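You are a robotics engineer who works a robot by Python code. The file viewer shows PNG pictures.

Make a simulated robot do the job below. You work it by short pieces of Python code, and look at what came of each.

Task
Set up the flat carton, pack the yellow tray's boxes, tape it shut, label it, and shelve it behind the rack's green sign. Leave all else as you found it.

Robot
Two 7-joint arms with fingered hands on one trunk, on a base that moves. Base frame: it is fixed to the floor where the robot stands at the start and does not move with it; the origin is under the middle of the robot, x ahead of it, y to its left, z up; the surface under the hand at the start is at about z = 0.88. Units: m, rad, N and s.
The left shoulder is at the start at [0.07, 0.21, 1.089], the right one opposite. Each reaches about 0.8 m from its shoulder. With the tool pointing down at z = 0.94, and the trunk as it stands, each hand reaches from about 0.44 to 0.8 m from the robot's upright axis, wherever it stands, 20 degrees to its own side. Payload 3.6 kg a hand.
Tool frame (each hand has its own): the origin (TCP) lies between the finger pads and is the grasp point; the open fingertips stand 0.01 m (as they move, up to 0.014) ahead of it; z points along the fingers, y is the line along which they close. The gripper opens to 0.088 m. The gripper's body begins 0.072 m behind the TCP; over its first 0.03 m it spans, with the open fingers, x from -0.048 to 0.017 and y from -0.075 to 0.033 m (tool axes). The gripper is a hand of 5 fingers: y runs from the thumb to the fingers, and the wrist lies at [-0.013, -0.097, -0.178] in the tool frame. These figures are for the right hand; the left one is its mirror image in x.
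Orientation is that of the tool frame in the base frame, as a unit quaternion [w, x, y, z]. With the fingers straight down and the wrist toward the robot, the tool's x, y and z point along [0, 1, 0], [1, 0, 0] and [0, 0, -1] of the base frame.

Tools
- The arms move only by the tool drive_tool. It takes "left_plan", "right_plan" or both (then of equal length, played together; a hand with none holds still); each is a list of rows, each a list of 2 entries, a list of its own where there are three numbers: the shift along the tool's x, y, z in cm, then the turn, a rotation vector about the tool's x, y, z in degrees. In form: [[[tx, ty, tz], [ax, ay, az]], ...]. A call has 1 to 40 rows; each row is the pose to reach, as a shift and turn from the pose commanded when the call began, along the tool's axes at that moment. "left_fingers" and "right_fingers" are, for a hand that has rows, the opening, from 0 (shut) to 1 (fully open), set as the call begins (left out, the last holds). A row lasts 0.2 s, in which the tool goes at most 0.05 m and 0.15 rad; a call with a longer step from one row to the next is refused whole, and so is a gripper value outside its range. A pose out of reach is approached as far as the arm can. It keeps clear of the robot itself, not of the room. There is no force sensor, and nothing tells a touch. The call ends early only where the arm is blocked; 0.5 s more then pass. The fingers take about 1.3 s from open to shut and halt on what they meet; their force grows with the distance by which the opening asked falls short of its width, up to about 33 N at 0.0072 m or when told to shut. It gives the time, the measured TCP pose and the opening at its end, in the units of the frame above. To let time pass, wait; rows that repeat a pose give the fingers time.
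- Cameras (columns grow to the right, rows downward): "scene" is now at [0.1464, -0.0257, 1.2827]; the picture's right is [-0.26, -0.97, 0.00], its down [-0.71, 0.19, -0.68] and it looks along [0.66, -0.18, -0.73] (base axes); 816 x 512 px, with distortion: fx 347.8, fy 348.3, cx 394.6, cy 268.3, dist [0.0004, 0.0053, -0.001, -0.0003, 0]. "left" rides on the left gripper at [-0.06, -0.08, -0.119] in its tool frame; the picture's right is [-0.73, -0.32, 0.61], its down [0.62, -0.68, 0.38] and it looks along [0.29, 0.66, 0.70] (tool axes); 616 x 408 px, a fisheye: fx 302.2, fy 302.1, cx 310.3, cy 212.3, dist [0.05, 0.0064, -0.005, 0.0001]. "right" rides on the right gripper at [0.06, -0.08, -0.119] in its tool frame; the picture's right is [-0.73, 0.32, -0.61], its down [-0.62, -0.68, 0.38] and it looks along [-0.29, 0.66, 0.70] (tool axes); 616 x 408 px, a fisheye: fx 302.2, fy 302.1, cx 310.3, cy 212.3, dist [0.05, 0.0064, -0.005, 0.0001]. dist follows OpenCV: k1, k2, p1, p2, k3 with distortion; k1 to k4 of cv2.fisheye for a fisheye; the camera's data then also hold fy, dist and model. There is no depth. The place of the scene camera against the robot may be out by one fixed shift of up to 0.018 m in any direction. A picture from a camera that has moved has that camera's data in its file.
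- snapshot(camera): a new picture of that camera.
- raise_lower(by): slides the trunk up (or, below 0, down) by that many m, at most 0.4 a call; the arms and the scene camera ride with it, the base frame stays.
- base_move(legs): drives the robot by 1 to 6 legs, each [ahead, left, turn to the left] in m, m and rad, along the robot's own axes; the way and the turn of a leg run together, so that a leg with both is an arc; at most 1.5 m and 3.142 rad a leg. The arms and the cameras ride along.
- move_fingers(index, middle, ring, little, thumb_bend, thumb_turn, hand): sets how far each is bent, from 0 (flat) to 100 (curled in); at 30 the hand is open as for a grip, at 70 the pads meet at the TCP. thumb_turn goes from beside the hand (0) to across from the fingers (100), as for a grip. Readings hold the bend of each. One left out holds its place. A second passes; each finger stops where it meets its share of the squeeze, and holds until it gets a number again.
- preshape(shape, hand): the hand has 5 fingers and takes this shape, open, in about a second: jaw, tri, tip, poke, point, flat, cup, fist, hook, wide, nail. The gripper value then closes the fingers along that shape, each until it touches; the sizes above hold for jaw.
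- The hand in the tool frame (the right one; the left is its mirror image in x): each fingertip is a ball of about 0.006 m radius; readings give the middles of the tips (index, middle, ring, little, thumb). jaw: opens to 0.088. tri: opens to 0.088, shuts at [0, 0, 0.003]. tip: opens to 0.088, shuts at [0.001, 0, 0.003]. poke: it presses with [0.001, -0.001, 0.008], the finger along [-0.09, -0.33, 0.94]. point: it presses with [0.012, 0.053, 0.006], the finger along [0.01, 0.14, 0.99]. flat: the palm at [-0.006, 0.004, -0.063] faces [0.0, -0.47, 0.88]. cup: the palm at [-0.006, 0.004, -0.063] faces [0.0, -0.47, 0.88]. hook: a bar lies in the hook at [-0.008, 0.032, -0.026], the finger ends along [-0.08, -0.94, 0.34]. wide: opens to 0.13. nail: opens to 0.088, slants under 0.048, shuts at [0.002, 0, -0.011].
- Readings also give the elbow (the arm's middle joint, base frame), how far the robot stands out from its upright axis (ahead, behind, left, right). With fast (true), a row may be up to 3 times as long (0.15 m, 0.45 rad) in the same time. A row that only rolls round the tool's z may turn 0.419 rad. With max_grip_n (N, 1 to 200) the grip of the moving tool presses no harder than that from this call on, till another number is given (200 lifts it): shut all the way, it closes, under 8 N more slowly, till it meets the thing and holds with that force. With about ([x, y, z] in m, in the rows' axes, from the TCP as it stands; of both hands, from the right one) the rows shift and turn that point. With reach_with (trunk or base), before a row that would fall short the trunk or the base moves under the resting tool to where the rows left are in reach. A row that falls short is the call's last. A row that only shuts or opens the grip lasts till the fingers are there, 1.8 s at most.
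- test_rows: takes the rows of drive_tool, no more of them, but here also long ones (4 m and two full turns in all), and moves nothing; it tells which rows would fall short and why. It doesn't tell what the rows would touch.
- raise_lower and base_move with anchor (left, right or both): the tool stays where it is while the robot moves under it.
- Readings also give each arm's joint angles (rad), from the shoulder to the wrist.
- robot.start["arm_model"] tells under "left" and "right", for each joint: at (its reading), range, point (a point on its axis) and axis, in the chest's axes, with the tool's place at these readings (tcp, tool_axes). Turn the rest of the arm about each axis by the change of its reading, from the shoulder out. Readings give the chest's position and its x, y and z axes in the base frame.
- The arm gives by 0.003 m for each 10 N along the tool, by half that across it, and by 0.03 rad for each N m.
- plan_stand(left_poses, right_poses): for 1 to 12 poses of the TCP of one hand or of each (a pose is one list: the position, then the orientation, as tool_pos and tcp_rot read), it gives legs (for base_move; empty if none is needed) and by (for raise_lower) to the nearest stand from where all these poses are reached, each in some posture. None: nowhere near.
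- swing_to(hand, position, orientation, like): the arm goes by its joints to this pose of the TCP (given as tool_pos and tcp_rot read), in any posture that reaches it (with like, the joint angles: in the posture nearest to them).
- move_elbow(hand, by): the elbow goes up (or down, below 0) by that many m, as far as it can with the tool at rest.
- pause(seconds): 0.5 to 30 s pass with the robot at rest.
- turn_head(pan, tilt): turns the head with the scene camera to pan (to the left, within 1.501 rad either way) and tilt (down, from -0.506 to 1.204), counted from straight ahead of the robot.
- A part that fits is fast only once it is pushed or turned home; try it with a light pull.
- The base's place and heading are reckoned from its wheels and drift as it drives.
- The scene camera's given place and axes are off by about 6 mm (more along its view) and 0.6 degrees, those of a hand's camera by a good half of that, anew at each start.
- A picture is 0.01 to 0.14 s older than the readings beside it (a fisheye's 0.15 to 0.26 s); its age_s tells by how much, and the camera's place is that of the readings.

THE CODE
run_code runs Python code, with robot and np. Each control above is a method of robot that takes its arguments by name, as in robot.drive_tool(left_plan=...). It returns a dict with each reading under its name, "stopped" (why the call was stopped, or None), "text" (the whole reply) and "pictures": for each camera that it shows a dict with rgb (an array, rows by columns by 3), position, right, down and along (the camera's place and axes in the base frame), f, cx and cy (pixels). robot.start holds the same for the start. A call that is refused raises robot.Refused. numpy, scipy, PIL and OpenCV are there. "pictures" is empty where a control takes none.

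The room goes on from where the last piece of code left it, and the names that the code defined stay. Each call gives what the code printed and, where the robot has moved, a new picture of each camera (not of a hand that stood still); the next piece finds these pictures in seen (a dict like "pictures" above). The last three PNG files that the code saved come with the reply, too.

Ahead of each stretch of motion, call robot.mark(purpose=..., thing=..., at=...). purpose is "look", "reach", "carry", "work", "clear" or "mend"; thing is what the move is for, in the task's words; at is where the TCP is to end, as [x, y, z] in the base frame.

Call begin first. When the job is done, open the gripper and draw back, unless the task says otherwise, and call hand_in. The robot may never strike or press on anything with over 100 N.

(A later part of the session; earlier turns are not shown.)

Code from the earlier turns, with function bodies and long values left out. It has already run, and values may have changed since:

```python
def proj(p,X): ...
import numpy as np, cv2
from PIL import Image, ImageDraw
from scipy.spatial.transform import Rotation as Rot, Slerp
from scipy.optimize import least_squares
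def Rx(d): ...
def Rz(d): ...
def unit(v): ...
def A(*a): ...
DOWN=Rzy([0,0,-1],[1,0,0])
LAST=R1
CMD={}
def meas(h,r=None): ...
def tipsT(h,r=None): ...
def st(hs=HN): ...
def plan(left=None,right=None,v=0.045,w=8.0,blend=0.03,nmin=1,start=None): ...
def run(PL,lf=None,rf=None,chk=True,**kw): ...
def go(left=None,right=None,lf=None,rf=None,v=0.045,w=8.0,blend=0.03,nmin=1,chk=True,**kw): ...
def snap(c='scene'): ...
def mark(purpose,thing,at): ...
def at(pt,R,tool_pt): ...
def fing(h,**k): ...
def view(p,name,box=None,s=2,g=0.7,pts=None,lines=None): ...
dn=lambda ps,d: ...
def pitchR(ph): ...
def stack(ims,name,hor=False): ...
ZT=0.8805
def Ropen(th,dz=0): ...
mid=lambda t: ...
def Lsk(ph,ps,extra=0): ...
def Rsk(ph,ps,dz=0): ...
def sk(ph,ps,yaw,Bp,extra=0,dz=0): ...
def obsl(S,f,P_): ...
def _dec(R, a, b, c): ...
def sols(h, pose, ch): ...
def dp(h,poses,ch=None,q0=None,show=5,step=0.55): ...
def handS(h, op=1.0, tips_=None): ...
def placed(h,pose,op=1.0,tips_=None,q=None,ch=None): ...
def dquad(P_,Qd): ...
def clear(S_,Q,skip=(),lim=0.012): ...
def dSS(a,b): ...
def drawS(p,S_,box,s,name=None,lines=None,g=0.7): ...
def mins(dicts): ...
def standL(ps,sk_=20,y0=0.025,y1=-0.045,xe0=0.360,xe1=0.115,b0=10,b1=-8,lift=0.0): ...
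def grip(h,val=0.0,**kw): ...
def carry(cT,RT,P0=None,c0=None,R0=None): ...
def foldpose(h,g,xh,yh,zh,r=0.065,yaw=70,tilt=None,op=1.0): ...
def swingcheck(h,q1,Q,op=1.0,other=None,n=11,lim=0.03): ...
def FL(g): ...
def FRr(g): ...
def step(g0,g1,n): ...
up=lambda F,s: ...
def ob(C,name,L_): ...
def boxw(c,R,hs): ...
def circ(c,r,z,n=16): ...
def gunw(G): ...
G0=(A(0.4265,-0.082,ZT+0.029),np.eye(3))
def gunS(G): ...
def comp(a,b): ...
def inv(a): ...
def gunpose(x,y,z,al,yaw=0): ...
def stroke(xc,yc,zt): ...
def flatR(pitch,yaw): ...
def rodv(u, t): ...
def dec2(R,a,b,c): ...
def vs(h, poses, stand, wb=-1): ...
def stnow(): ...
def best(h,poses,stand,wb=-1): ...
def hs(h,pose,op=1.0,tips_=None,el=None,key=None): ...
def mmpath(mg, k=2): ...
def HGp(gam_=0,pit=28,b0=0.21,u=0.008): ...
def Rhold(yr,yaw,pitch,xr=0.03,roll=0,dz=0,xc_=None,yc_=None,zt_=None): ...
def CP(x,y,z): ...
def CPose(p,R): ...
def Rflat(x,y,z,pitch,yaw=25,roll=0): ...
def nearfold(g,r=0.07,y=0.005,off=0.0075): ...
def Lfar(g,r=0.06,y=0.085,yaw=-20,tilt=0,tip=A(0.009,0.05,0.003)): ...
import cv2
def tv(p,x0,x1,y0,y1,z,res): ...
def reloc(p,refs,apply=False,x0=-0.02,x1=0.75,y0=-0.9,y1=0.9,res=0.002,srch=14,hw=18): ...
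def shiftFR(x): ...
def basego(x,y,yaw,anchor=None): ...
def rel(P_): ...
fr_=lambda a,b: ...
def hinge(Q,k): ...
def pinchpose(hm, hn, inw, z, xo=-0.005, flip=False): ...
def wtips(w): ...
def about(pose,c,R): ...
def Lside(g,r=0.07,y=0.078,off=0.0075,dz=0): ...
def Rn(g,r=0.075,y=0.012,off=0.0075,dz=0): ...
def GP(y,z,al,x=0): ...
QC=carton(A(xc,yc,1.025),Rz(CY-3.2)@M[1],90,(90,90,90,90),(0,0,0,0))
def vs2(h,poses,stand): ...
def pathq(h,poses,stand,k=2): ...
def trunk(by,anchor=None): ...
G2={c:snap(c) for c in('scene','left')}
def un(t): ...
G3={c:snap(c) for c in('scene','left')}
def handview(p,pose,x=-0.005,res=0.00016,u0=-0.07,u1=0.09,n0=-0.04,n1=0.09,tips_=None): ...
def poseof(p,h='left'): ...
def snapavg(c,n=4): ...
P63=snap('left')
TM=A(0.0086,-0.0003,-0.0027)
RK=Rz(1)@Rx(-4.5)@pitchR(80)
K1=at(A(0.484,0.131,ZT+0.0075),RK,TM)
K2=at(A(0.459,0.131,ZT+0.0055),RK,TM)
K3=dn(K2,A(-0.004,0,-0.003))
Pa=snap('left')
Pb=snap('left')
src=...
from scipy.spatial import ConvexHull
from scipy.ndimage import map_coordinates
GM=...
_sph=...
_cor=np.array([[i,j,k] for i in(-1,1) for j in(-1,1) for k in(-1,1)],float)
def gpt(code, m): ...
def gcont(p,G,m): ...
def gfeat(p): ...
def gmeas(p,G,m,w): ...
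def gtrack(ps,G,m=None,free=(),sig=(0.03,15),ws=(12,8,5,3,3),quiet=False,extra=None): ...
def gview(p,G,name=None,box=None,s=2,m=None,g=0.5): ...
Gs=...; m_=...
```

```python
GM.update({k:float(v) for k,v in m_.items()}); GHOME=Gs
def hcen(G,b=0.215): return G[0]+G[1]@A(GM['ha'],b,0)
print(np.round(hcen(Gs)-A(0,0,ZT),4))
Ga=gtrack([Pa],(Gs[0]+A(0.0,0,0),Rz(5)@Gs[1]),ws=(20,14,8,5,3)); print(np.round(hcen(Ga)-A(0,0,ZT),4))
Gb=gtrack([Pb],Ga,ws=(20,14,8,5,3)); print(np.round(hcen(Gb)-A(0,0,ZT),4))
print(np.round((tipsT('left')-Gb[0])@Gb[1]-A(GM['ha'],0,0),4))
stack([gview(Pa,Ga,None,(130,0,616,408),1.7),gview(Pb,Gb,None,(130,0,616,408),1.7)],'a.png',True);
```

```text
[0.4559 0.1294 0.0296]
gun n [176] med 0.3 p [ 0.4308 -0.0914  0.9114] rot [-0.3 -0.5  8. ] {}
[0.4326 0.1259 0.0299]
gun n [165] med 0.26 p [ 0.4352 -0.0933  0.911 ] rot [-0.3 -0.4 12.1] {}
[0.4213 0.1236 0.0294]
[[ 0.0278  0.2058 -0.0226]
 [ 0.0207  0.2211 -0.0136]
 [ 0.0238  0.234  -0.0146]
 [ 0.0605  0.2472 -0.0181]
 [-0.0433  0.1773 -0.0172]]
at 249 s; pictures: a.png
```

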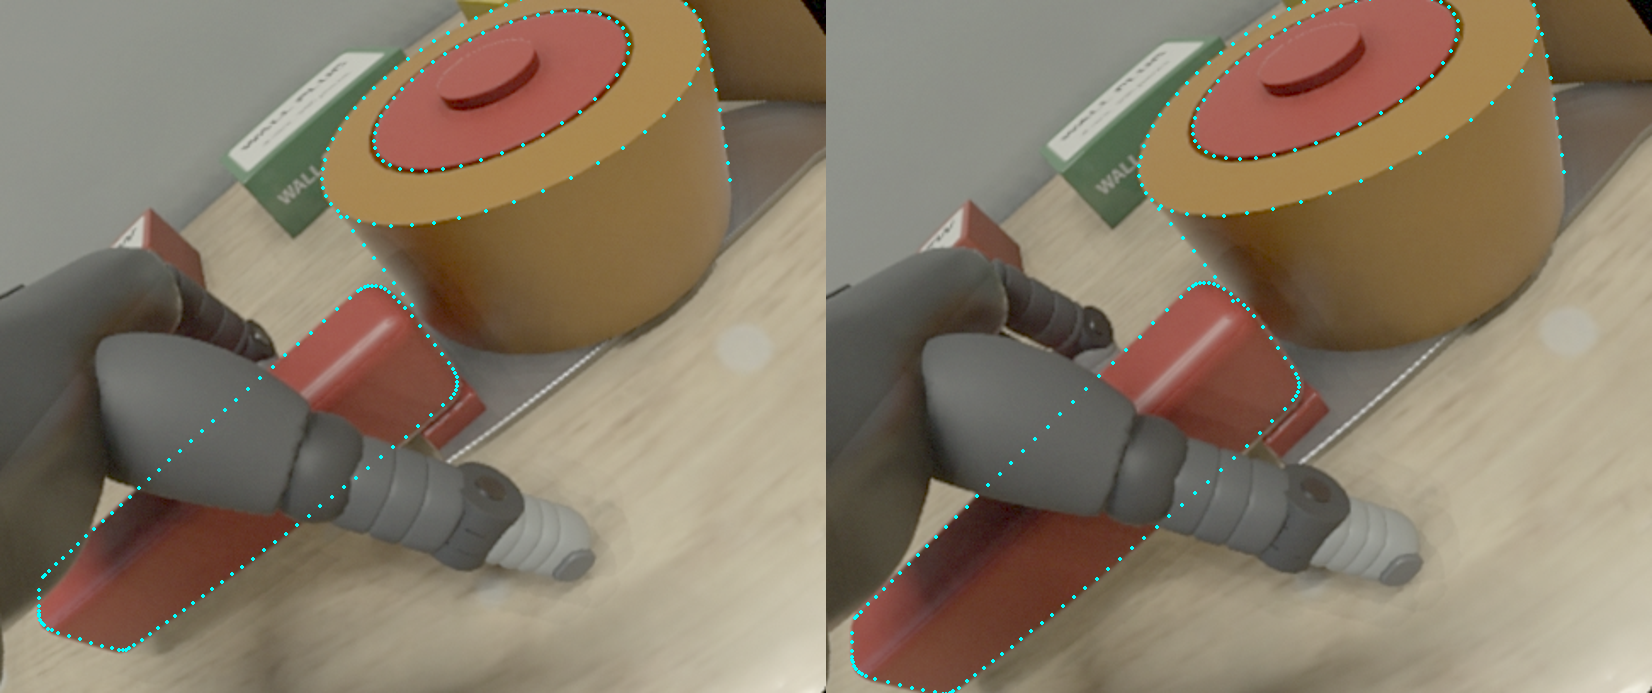

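```python
Gn=(Gb[0]*A(1,1,0)+A(0,0,ZT+0.0295),Rz(12.1))
def pinchgun(G,b=0.203,tau=23,pit=10,gm=-3,dz=0.0,da=0.002):
    R=G[1]@Rz(gm)@Rx(-tau)@pitchR(90-pit); return at(G[0]+G[1]@A(GM['ha']+da,b,-0.0295+0.007+dz),R,A(-0.007,0,0.002))
KA=pinchgun(Gn,dz=0.052); KB=pinchgun(Gn,dz=0.001)
PL=plan(left=[dn(CMD['left'],A(0.008,0,0.02)),dn(CMD['left'],A(0.0,0,0.055)),KA],v=0.03,blend=0.015)
q=dp('left',PL['left']+[KB],q0=LAST['left_joint angles'],show=2)
print(mins([clear(placed('left',p_,tips_=LAST['left_fingertips'],q=q_),QC,lim=0.04) for p_,q_ in zip(PL['left']+[KB],q)]))
mark('mend','tape gun',KB[0])
run(PL); fing('left',index=54,middle=8,ring=8,little=8,thumb_bend=55,thumb_turn=86); st(['left'])
print(np.array(LAST['left_fingertips'])); print(np.round(((np.array(LAST['left_fingertips'])@KB[1].T+KB[0])-Gn[0])@Gn[1]-A(GM['ha'],0,-0.0295),4))
Pb=snap('left'); Gb=gtrack([Pb],Gb); gview(Pb,Gb,'a.png',None,2);
```

```text
left min margin 0.39 max step 0.12 cost 0.8
   0 [ 1.18  0.75 -0.79  0.8   0.79 -0.91  0.41] 0.5 [0.05 0.21 1.03]
   6 [ 0.89  0.91 -0.61  1.16  0.82 -0.88  0.8 ] 0.54 [0.01 0.26 0.99]
{('w2', 'forearm'): (0.031, 0), ('b2', 'forearm'): (0.035, 1), ('w3', 'forearm'): (0.031, 0), ('b3', 'forearm'): (0.034, 1), ('table', 'index'): (0.014, 0), ('table', 'little'): (-0.002, 6)}
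left p [0.4231 0.1224 0.9372] err mm [-1.1  3.1 -1.4] deg [ 0.3  0.1 -0.1] w 0.0342 bend [54.0, 8.0, 8.0, 9.0, 42.0, 90.0] 
   q [1.012, 0.972, -0.675, 1.206, 0.887, -0.97, 0.82] elbow [0.015 0.271 1.018]
chest [-0.3814 -0.05    1.0993] t 253.0
[[-0.0049  0.0227  0.0033]
 [ 0.0094  0.0803 -0.0084]
 [ 0.026   0.0748 -0.0125]
 [ 0.0435  0.0596 -0.0258]
 [-0.0163 -0.0245  0.002 ]]
[[ 0.0247  0.2048  0.0096]
 [ 0.0805  0.2235  0.0239]
 [ 0.0752  0.2403  0.0202]
 [ 0.059   0.2613  0.023 ]
 [-0.0226  0.1941  0.0077]]
gun n [189] med 0.23 p [ 0.4334 -0.0922  0.9139] rot [-0.4 -0.1 10.7] {}
at 253 s; pictures: scene, right, left, a.png
```

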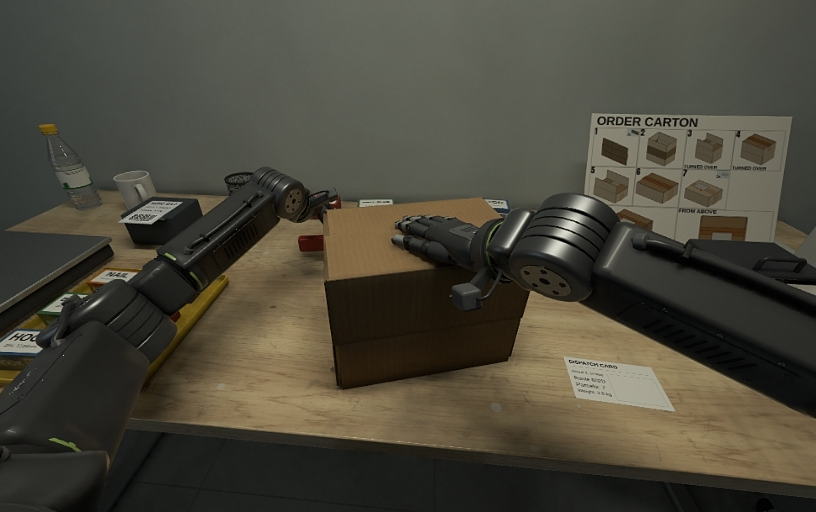

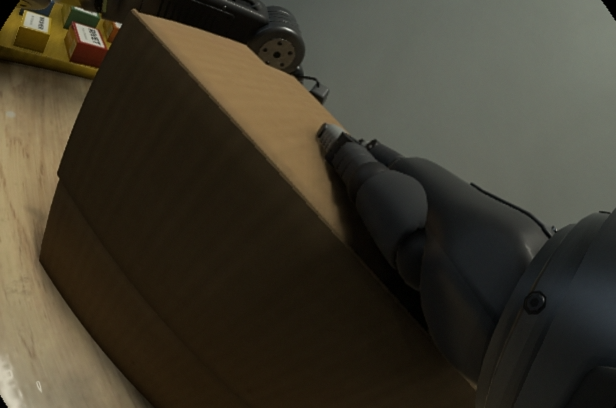

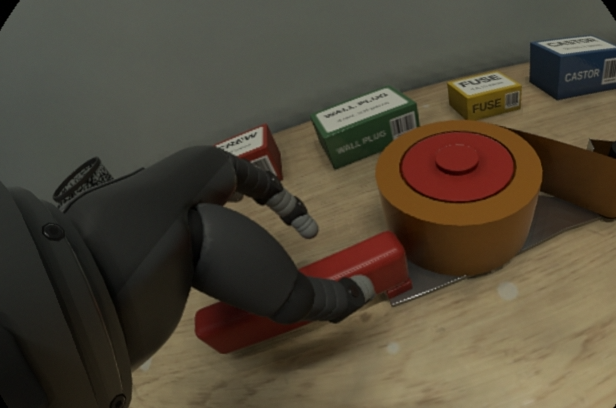

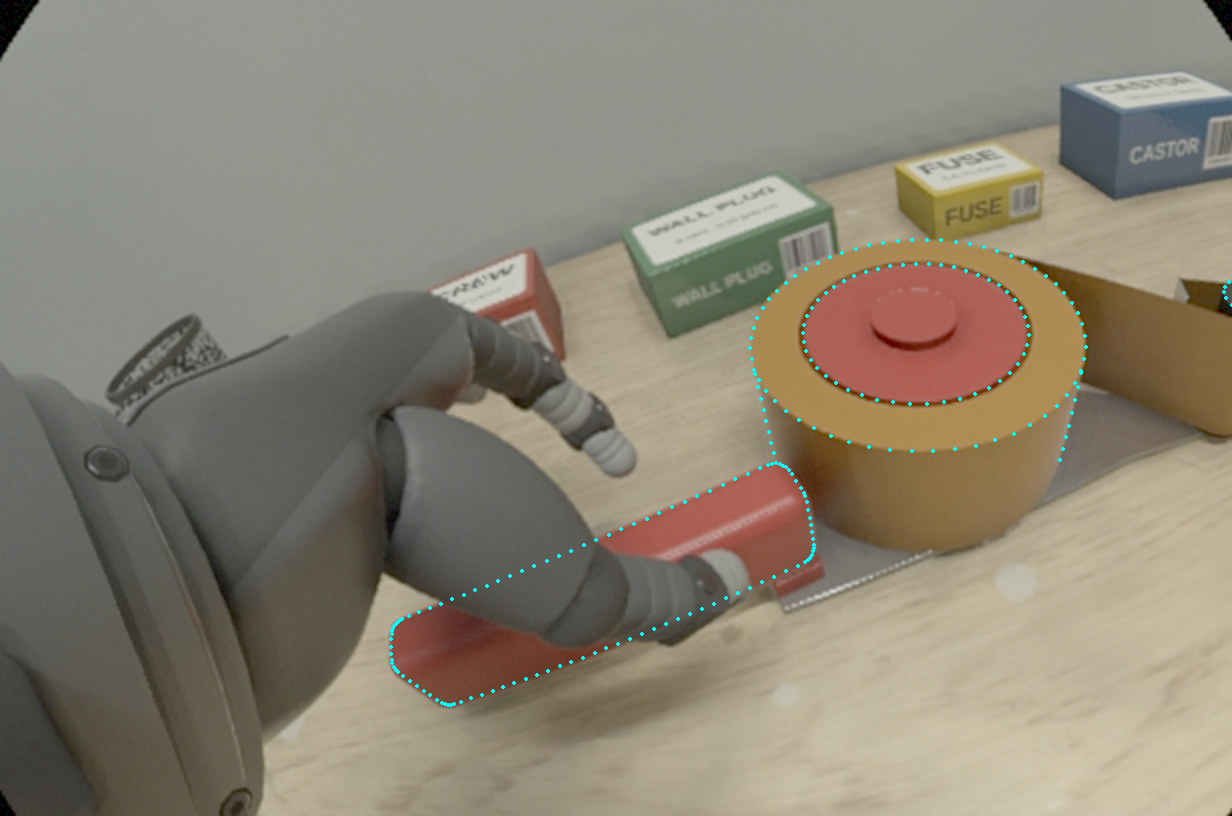

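```python
Gn=(A(0.4342,-0.0927,ZT+0.0295),Rz(11.3))
KB=pinchgun(Gn,b=0.203,pit=7,dz=0.0008)
def inG(G,P_): return np.round((np.array(P_)-G[0])@G[1]-A(GM['ha'],0,0),4)
mark('reach','tape gun',KB[0])
go(left=[KB],v=0.018); st(['left']); print(inG(Gn,tipsT('left')),np.round(tipsT('left')[:,2]-ZT,4))
Pa=snap('left')
fing('left',index=72,thumb_bend=72); st(['left']); print(np.array(LAST['left_fingertips']))
Pb=snap('left'); Gb=gtrack([Pb],Gb); print(inG(Gb,tipsT('left')),np.round(tipsT('left')[:,2]-ZT,4)); stack([view(Pa,None,(130,60,616,408),1.7,0.45),gview(Pb,Gb,None,(130,60,616,408),1.7)],'a.png',True);
```

```text
left p [0.4274 0.1229 0.8863] err mm [ 1.1  2.8 -1.1] deg [ 0.3  0.1 -0. ] w 0.034 bend [54.0, 8.0, 8.0, 9.0, 40.0, 90.0] 
   q [0.96, 0.929, -0.675, 1.1, 0.946, -0.894, 0.719] elbow [0.018 0.262 1.005]
chest [-0.3814 -0.05    1.0993] t 254.3
[[ 0.0264  0.2068 -0.0223]
 [ 0.0832  0.2243 -0.0107]
 [ 0.0781  0.2412 -0.014 ]
 [ 0.0625  0.2626 -0.0103]
 [-0.0212  0.1971 -0.022 ]] [0.0072 0.0188 0.0155 0.0192 0.0075]
left p [0.4274 0.1229 0.8865] err mm [ 1.1  2.8 -0.9] deg [ 0.3  0.1 -0.1] w 0.0107 bend [69.0, 8.0, 8.0, 9.0, 69.0, 87.0] 
   q [0.96, 0.929, -0.675, 1.1, 0.948, -0.892, 0.716] elbow [0.018 0.262 1.005]
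chest [-0.3814 -0.0502  1.0993] t 255.7
[[-0.004   0.0079  0.0032]
 [ 0.0094  0.0803 -0.0084]
 [ 0.026   0.0748 -0.0125]
 [ 0.0435  0.0596 -0.0258]
 [-0.0231 -0.0104  0.0013]]
gun n [185] med 0.26 p [ 0.4617 -0.0893  0.9181] rot [-0.9  4.5 19. ] {}
[[ 0.0146  0.2059 -0.0279]
 [ 0.0862  0.2125 -0.0086]
 [ 0.0838  0.2299 -0.012 ]
 [ 0.071   0.2532 -0.0092]
 [-0.0073  0.1919 -0.0226]] [0.0055 0.019  0.0157 0.0195 0.0126]
at 256 s; pictures: scene, right, left, a.png
```

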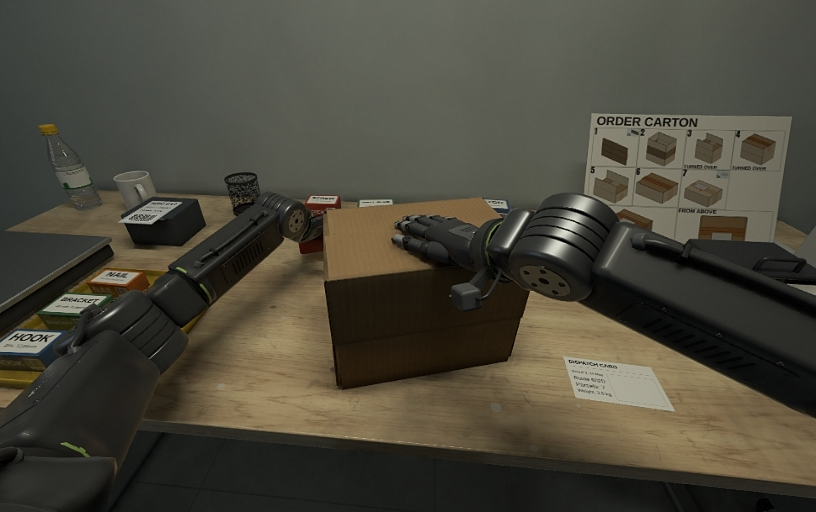

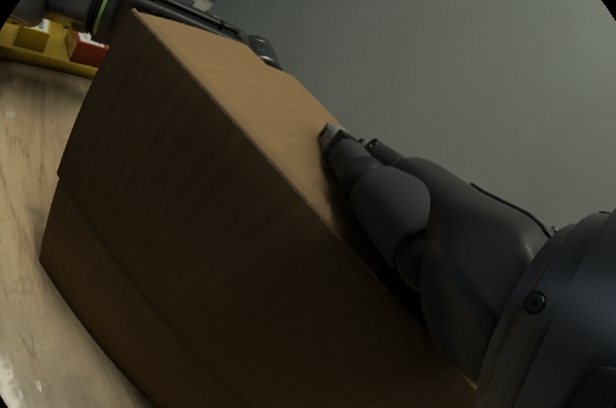

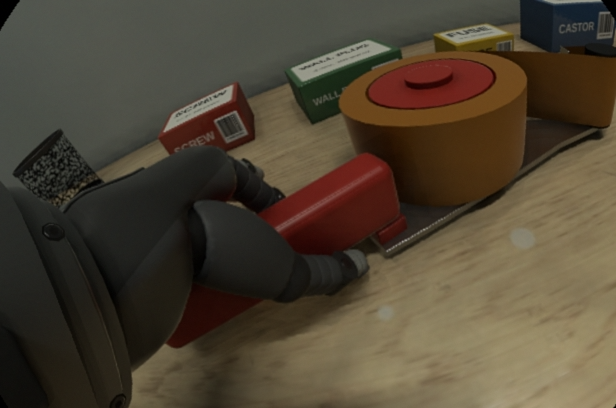

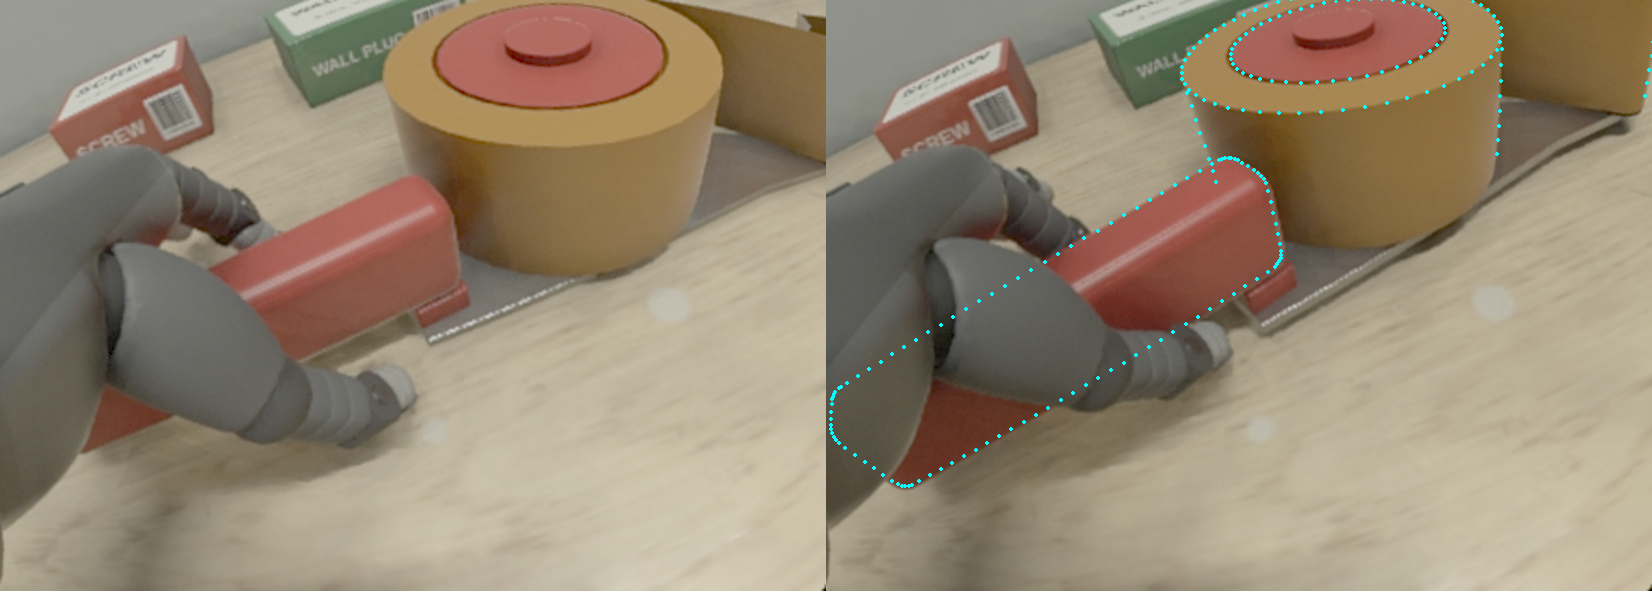

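```python
pv=CMD['left'][0]+CMD['left'][1]@A(-0.01,0,0)
KC=dn(about(CMD['left'],pv,Rz(19)@Rx(4)@Rz(-19)@Rz(8)),A(0,0,0.014))
mark('work','tape gun',KC[0])
go(left=[KC],nmin=3)
Pa=snap('left'); Ga=gtrack([Pa],Gb); print(inG(Ga,tipsT('left')))
fing('left',middle=100,ring=100,little=100); st(['left']); print(np.array(LAST['left_fingertips']))
Pb=snap('left'); Gb=gtrack([Pb],Ga); print(inG(Gb,tipsT('left')),np.round(tipsT('left')[:,2]-ZT,4)); stack([gview(Pa,Ga,None,(130,0,616,408),1.7),gview(Pb,Gb,None,(130,0,616,408),1.7)],'a.png',True);
```

```text
gun n [62] med 0.74 p [ 0.4714 -0.0848  0.9107] rot [ 3.3 -0.8 22.9] {}
[[ 0.0112  0.2053 -0.022 ]
 [ 0.0851  0.2157 -0.0107]
 [ 0.0811  0.2329 -0.0137]
 [ 0.067   0.2552 -0.0094]
 [-0.0077  0.1884 -0.0154]]
left p [0.4244 0.1227 0.901 ] err mm [-0.5  2.7 -1. ] deg [ 0.1  0.1 -0. ] w 0.0083 bend [71.0, 74.0, 75.0, 73.0, 69.0, 85.0] 
   q [1.002, 0.916, -0.71, 1.171, 0.745, -1.03, 0.946] elbow [0.022 0.257 1.008]
chest [-0.3812 -0.0502  1.0993] t 258.4
[[-0.0037  0.0053  0.0012]
 [ 0.0091  0.0015 -0.0051]
 [ 0.0224 -0.0016 -0.007 ]
 [ 0.0326  0.0024 -0.0139]
 [-0.0235 -0.0089  0.0009]]
gun n [58] med 1.07 p [ 0.4751 -0.0847  0.9087] rot [ 4.2 -0.6 23.8] {}
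[[ 0.0102  0.2048 -0.0222]
 [ 0.0076  0.2194 -0.0218]
 [ 0.0059  0.2325 -0.0255]
 [ 0.0107  0.2443 -0.0228]
 [-0.0062  0.1881 -0.0155]] [0.0212 0.0225 0.0197 0.0233 0.0263]
at 258 s; pictures: scene, left, a.png
```

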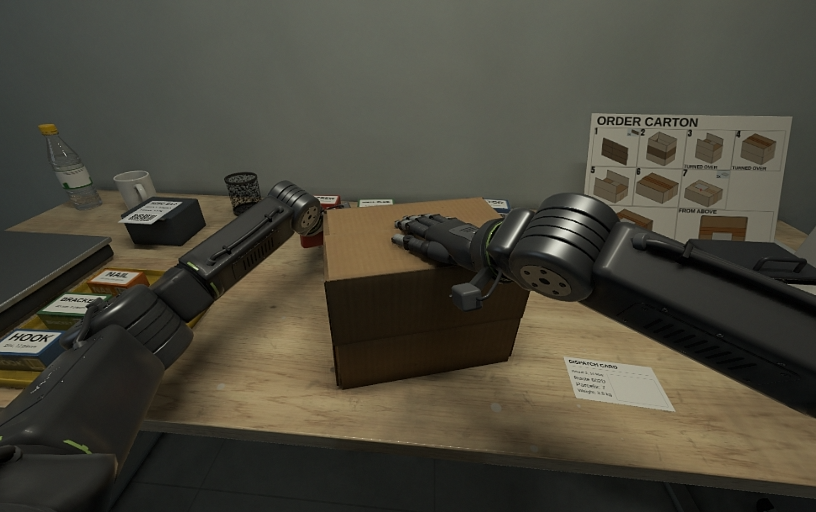

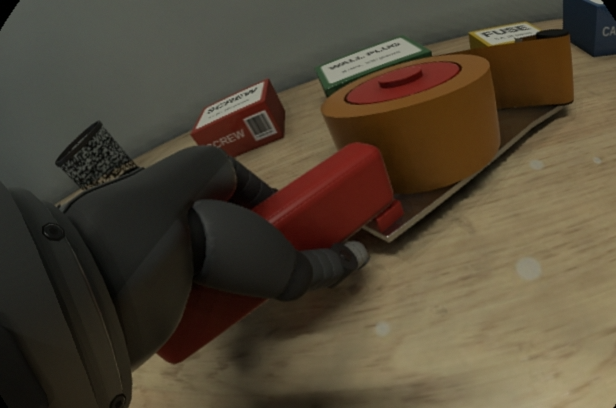

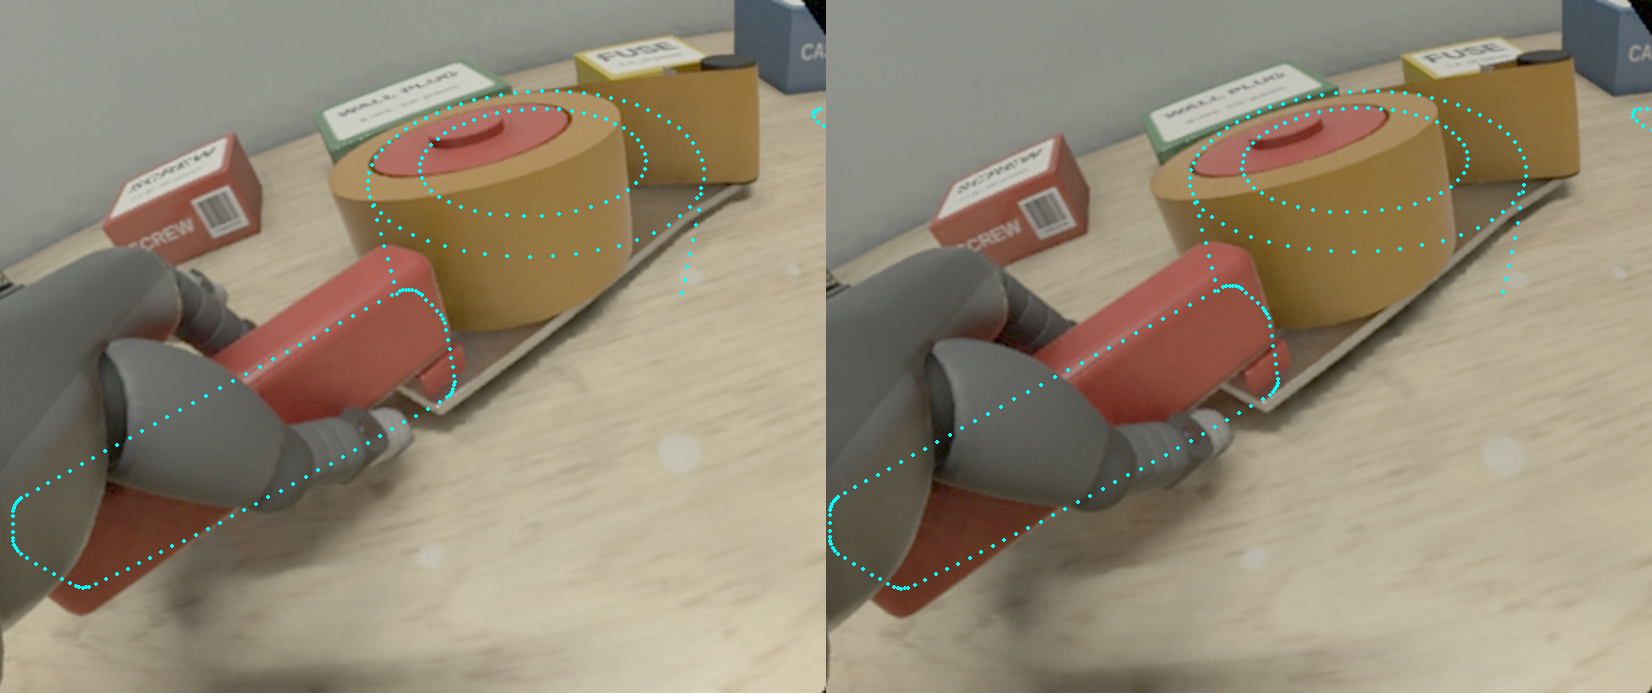

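```python
def gscore(ps,G):
    s=0
    for p in ps:
        c,u,n=gmeas(p,G,GM,3); r=((proj(p,gpt(c,GM)@G[1].T+G[0])-u)*n).sum(1); s+=np.exp(-r**2/1.0).sum()
    return s
def gfind(ps,G,n=14,dp_=0.004,da=6,seed=0,piv=A(0.032,0.215,0)):
    rs=np.random.RandomState(seed); o=[]
    for i in range(n):
        R=Rot.from_rotvec(np.radians(rs.randn(3)*da*(i>0))).as_matrix(); Gi=dn(about(G,G[0]+G[1]@piv,R),rs.randn(3)*dp_*(i>0))
        try: Gi=gtrack(ps,Gi,ws=(22,14,8,4),quiet=True); o.append((gscore(ps,Gi),Gi))
        except Exception as e: pass
    o.sort(key=lambda x:-x[0]); return gtrack(ps,o[0][1],ws=(4,3))
def ginfo(G):
    Hn=comp(inv(G),meas('left')); R=Hn[1]; e=Rot.from_matrix(R@DOWN.T).as_euler('ZXY',degrees=True)
    print('hand in gun: p',np.round(Hn[0],4),'yaw,tau,pit',np.round(e*A(1,-1,-1),1)); print(inG(G,tipsT('left')))
    Gi=inv(Hn); print('handle centre in tool',np.round([Gi[0]+Gi[1]@A(GM['ha'],b,0) for b in(0.2,0.23,0.26)],4).tolist()); return Hn
Gi=(A(0.4617,-0.0893,0.9181),Rot.from_rotvec(np.radians([-0.9,4.5,19])).as_matrix()); Gi=comp(KC,comp(inv(KB),Gi))
Gb=gfind([Pb],Gi); ginfo(Gb); gview(Pb,Gb,'a.png',(130,0,616,408),2.5);
```

```text
gun n [170] med 0.3 p [ 0.5248 -0.0713  0.9171] rot [ 1.8 12.3 37.1] {}
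hand in gun: p [ 0.0417  0.213  -0.0295] yaw,tau,pit [-25.1  19.8  19.6]
[[ 0.0134  0.2077 -0.0276]
 [ 0.014   0.2225 -0.0276]
 [ 0.0162  0.2356 -0.0314]
 [ 0.0227  0.246  -0.0274]
 [-0.0074  0.1952 -0.0252]]
handle centre in tool [[-0.025, 0.0043, -0.0222], [0.0006, -0.0046, -0.0351], [0.0261, -0.0135, -0.0481]]
at 258 s; pictures: a.png
```

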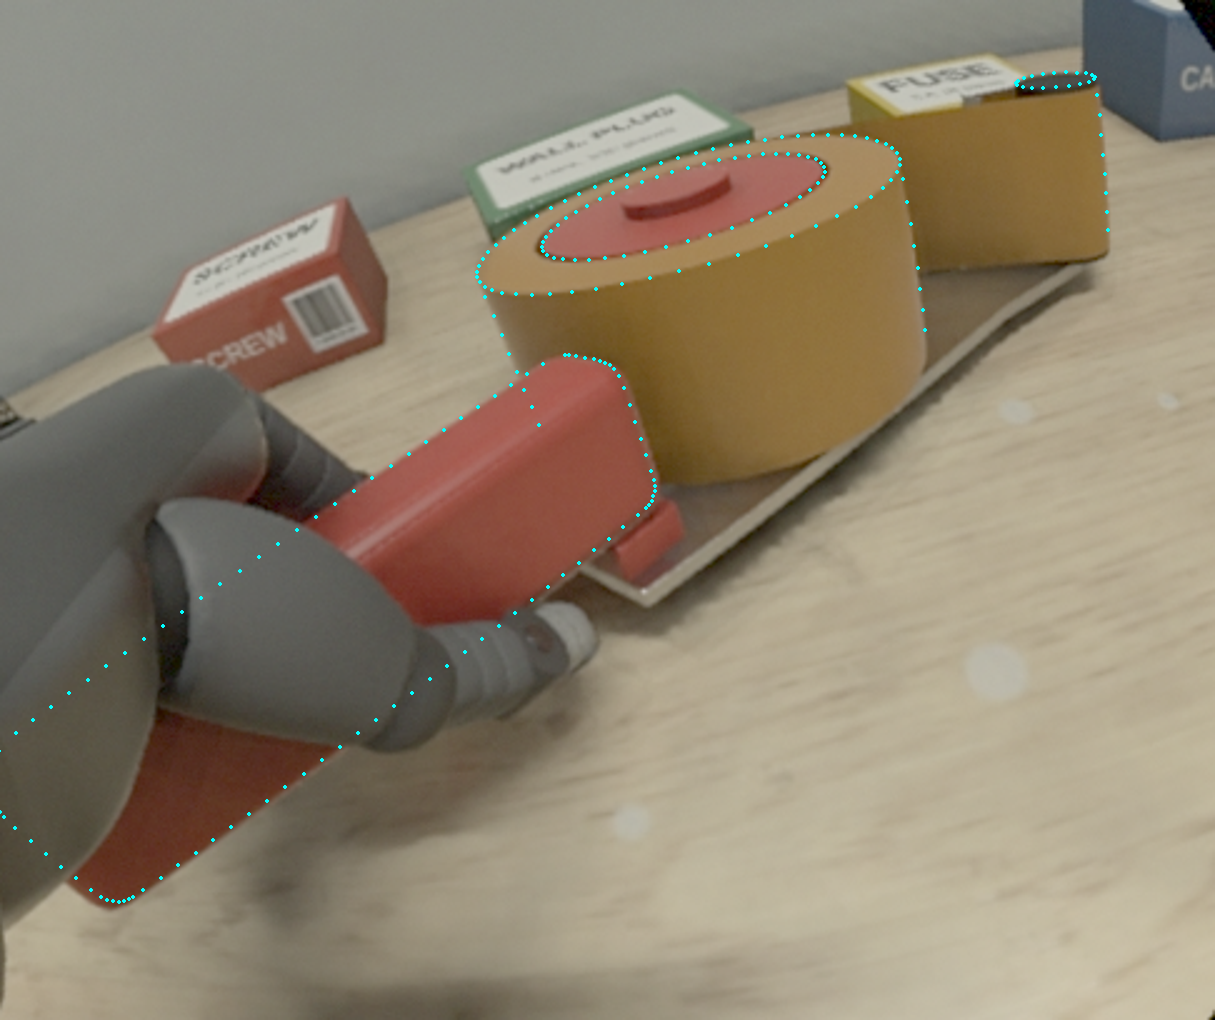

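```python
fing('left',index=100,middle=100,ring=100,little=100); st(['left']); print(np.array(LAST['left_fingertips']))
Pb=snap('left'); Gb=gfind([Pb],Gb,n=6); ginfo(Gb); gview(Pb,Gb,'a.png',(130,0,616,408),2.5);
```

```text
left p [0.4252 0.1228 0.9014] err mm [ 0.3  2.7 -0.6] deg [0.4 0.3 0. ] w 0.0035 bend [74.0, 87.0, 89.0, 88.0, 66.0, 86.0] 
   q [1.005, 0.915, -0.712, 1.169, 0.744, -1.037, 0.946] elbow [0.022 0.256 1.009]
chest [-0.3787 -0.0493  1.0985] t 259.9
[[-0.0053 -0.0017 -0.002 ]
 [ 0.009  -0.0146 -0.0269]
 [ 0.0196 -0.0222 -0.0332]
 [ 0.0278 -0.0187 -0.0347]
 [-0.0221 -0.008   0.0002]]
gun n [116] med 0.82 p [ 0.5462 -0.0578  0.9299] rot [-3.2 27.  43.9] {}
hand in gun: p [ 0.055   0.2095 -0.0335] yaw,tau,pit [-35.1  11.1  32.9]
[[ 0.0183  0.2068 -0.0318]
 [ 0.0079  0.2345 -0.0209]
 [ 0.006   0.2489 -0.0218]
 [ 0.0127  0.2547 -0.0203]
 [ 0.0049  0.1949 -0.0337]]
handle centre in tool [[-0.0272, 0.0043, -0.0316], [-0.0031, -0.0076, -0.0449], [0.0209, -0.0195, -0.0582]]
at 260 s; pictures: scene, right, left, a.png
```

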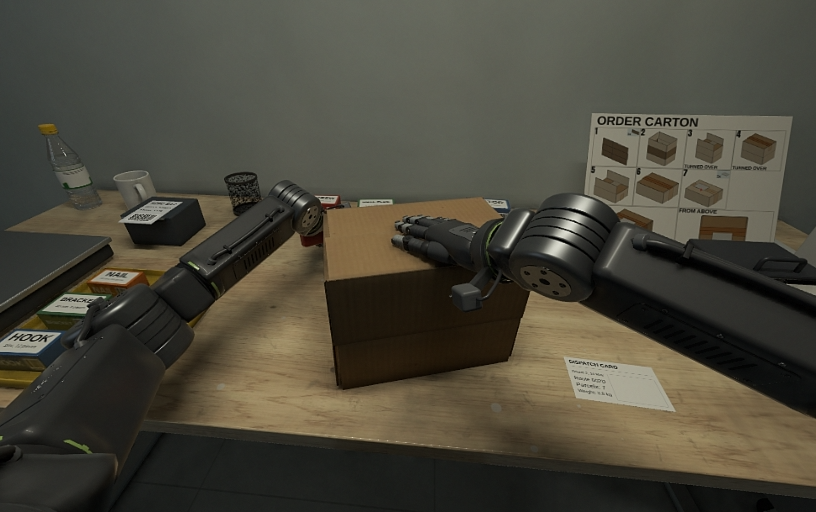

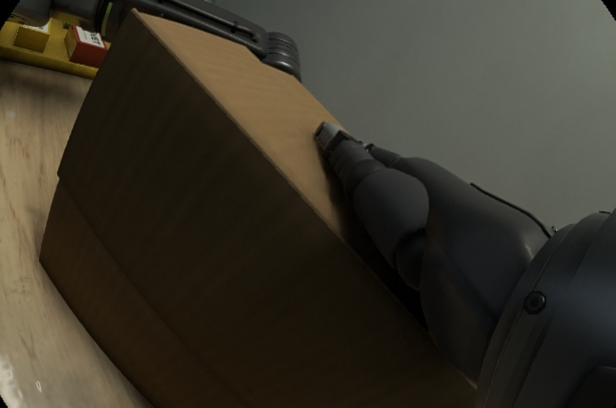

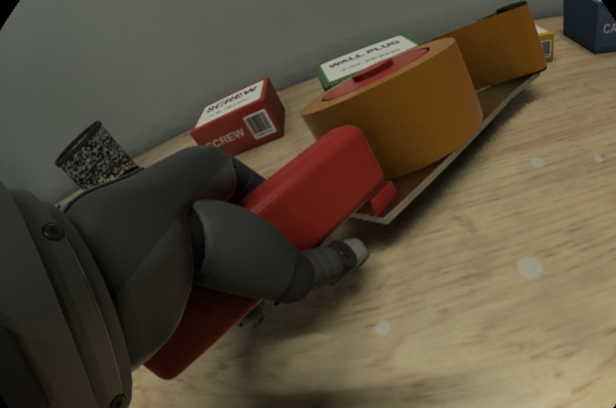

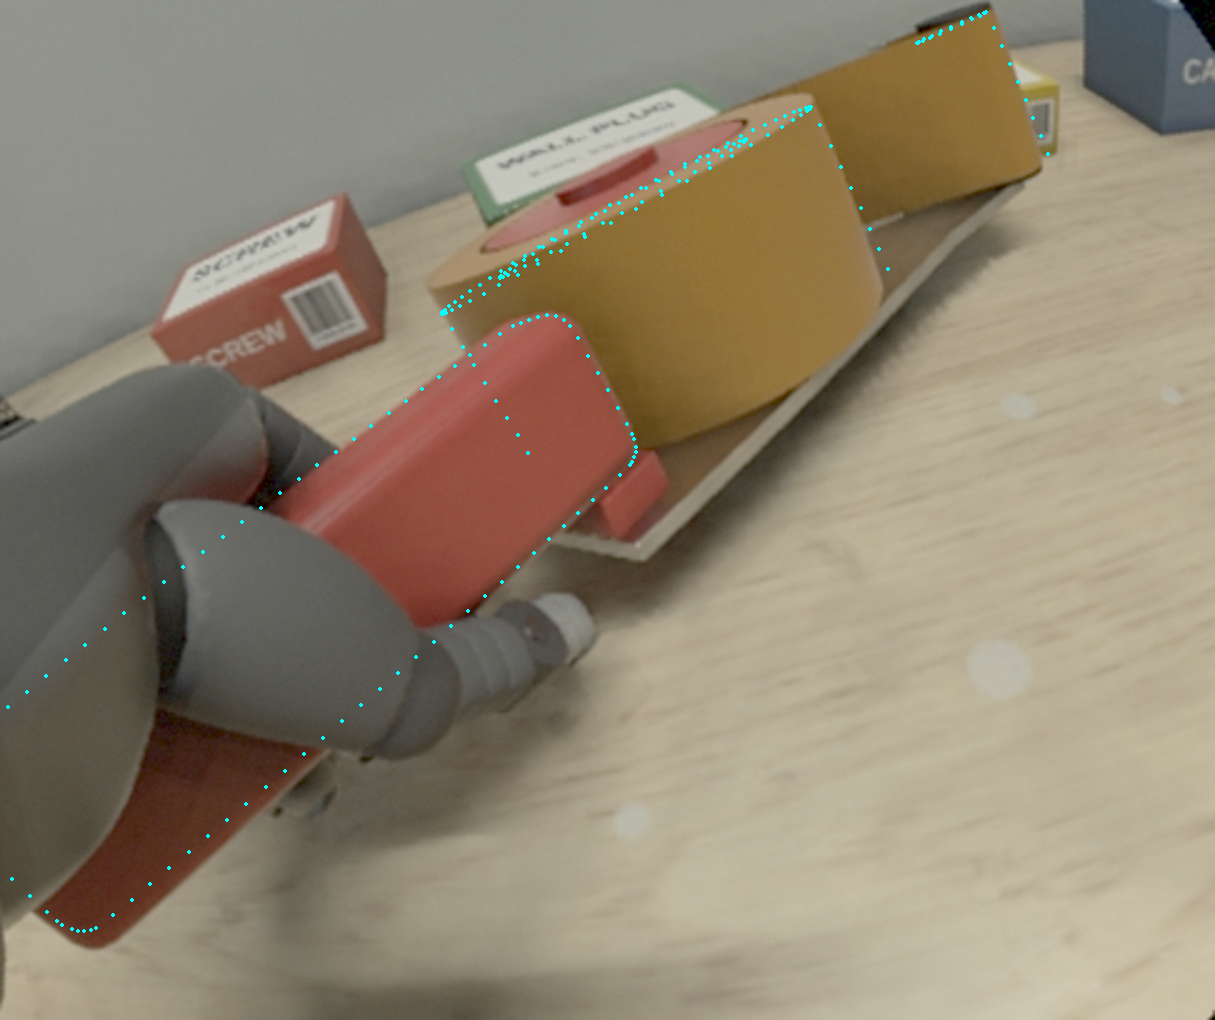

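```python
Gi=about(Gb,hcen(Gb),Rot.from_rotvec(np.radians(-8)*Gb[1][:,1]).as_matrix()); Gb=gfind([Pb],Gi,n=8,da=3); Hn=ginfo(Gb)
K=dn(about(CMD['left'],hcen(Gb),Rz(-15)),A(-0.015,0.025,0.06))
PL=plan(left=[dn(CMD['left'],A(-0.003,0,0.025)),K],v=0.025,w=5,blend=0.015)
q=dp('left',PL['left'],q0=LAST['left_joint angles'],show=0)
print(mins([clear(placed('left',p_,tips_=LAST['left_fingertips'],q=q_),QC,lim=0.04) for p_,q_ in zip(PL['left'],q)]))
mark('carry','tape gun',K[0])
run(PL); Pa=snap('left'); Ga=gfind([Pa],comp(meas('left'),inv(Hn)),n=4,da=3); Hn=ginfo(Ga)
fing('left',index=100,thumb_bend=85); st(['left'])
Pb=snap('left'); Gb=gfind([Pb],Ga,n=6,da=3); Hn=ginfo(Gb); stack([gview(Pa,Ga,None,(130,0,616,408),1.7),gview(Pb,Gb,None,(130,0,616,408),1.7)],'a.png',True);
```

```text
gun n [117] med 0.82 p [ 0.5463 -0.0577  0.9298] rot [-3.2 26.9 43.9] {}
hand in gun: p [ 0.0551  0.2095 -0.0336] yaw,tau,pit [-35.2  11.1  32.9]
[[ 0.0183  0.2068 -0.0318]
 [ 0.008   0.2345 -0.0209]
 [ 0.0061  0.2488 -0.0218]
 [ 0.0129  0.2546 -0.0203]
 [ 0.0049  0.1948 -0.0337]]
handle centre in tool [[-0.0272, 0.0042, -0.0316], [-0.0031, -0.0077, -0.045], [0.0209, -0.0196, -0.0583]]
left min margin 0.34 max step 0.14 cost 0.3
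{('w2', 'wrist'): (0.034, 0), ('w2', 'forearm'): (0.033, 0), ('b2', 'wrist'): (0.036, 0), ('b2', 'forearm'): (0.037, 0), ('w3', 'wrist'): (0.034, 0), ('w3', 'forearm'): (0.033, 0), ('b3', 'wrist'): (0.037, 0), ('b3', 'forearm'): (0.036, 0), ('table', 'index'): (0.032, 0)}
gun n [113] med 0.87 p [ 0.4785 -0.0578  0.9915] rot [ 0.4 26.8 29. ] {}
hand in gun: p [ 0.0554  0.2079 -0.0353] yaw,tau,pit [-34.9  11.3  32.7]
[[ 0.0185  0.2042 -0.0332]
 [ 0.0077  0.2332 -0.0225]
 [ 0.0055  0.2463 -0.0236]
 [ 0.0131  0.2531 -0.022 ]
 [ 0.0054  0.1944 -0.0361]]
handle centre in tool [[-0.0265, 0.004, -0.0338], [-0.0024, -0.0078, -0.0471], [0.0217, -0.0196, -0.0605]]
left p [0.4094 0.1471 0.9609] err mm [-0.7  3.3 -1.1] deg [0.2 0.5 0.2] w 0.0027 bend [76.0, 88.0, 89.0, 88.0, 71.0, 91.0] 
   q [1.096, 1.019, -0.677, 1.152, 1.087, -1.077, 0.518] elbow [0.015 0.279 1.037]
chest [-0.3789 -0.0488  1.0976] t 263.3
gun n [117] med 0.4 p [ 0.4883 -0.0534  0.9924] rot [ 0.1 21.2 31.3] {}
hand in gun: p [ 0.0505  0.2085 -0.0375] yaw,tau,pit [-35.7  12.7  27.1]
[[ 0.0129  0.2104 -0.034 ]
 [ 0.005   0.2338 -0.0225]
 [ 0.0041  0.2476 -0.0228]
 [ 0.0111  0.2534 -0.0218]
 [ 0.0031  0.1942 -0.0343]]
handle centre in tool [[-0.0256, 0.0057, -0.0337], [-0.0019, -0.0074, -0.0465], [0.0219, -0.0205, -0.0592]]
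at 263 s; pictures: scene, left, a.png
```

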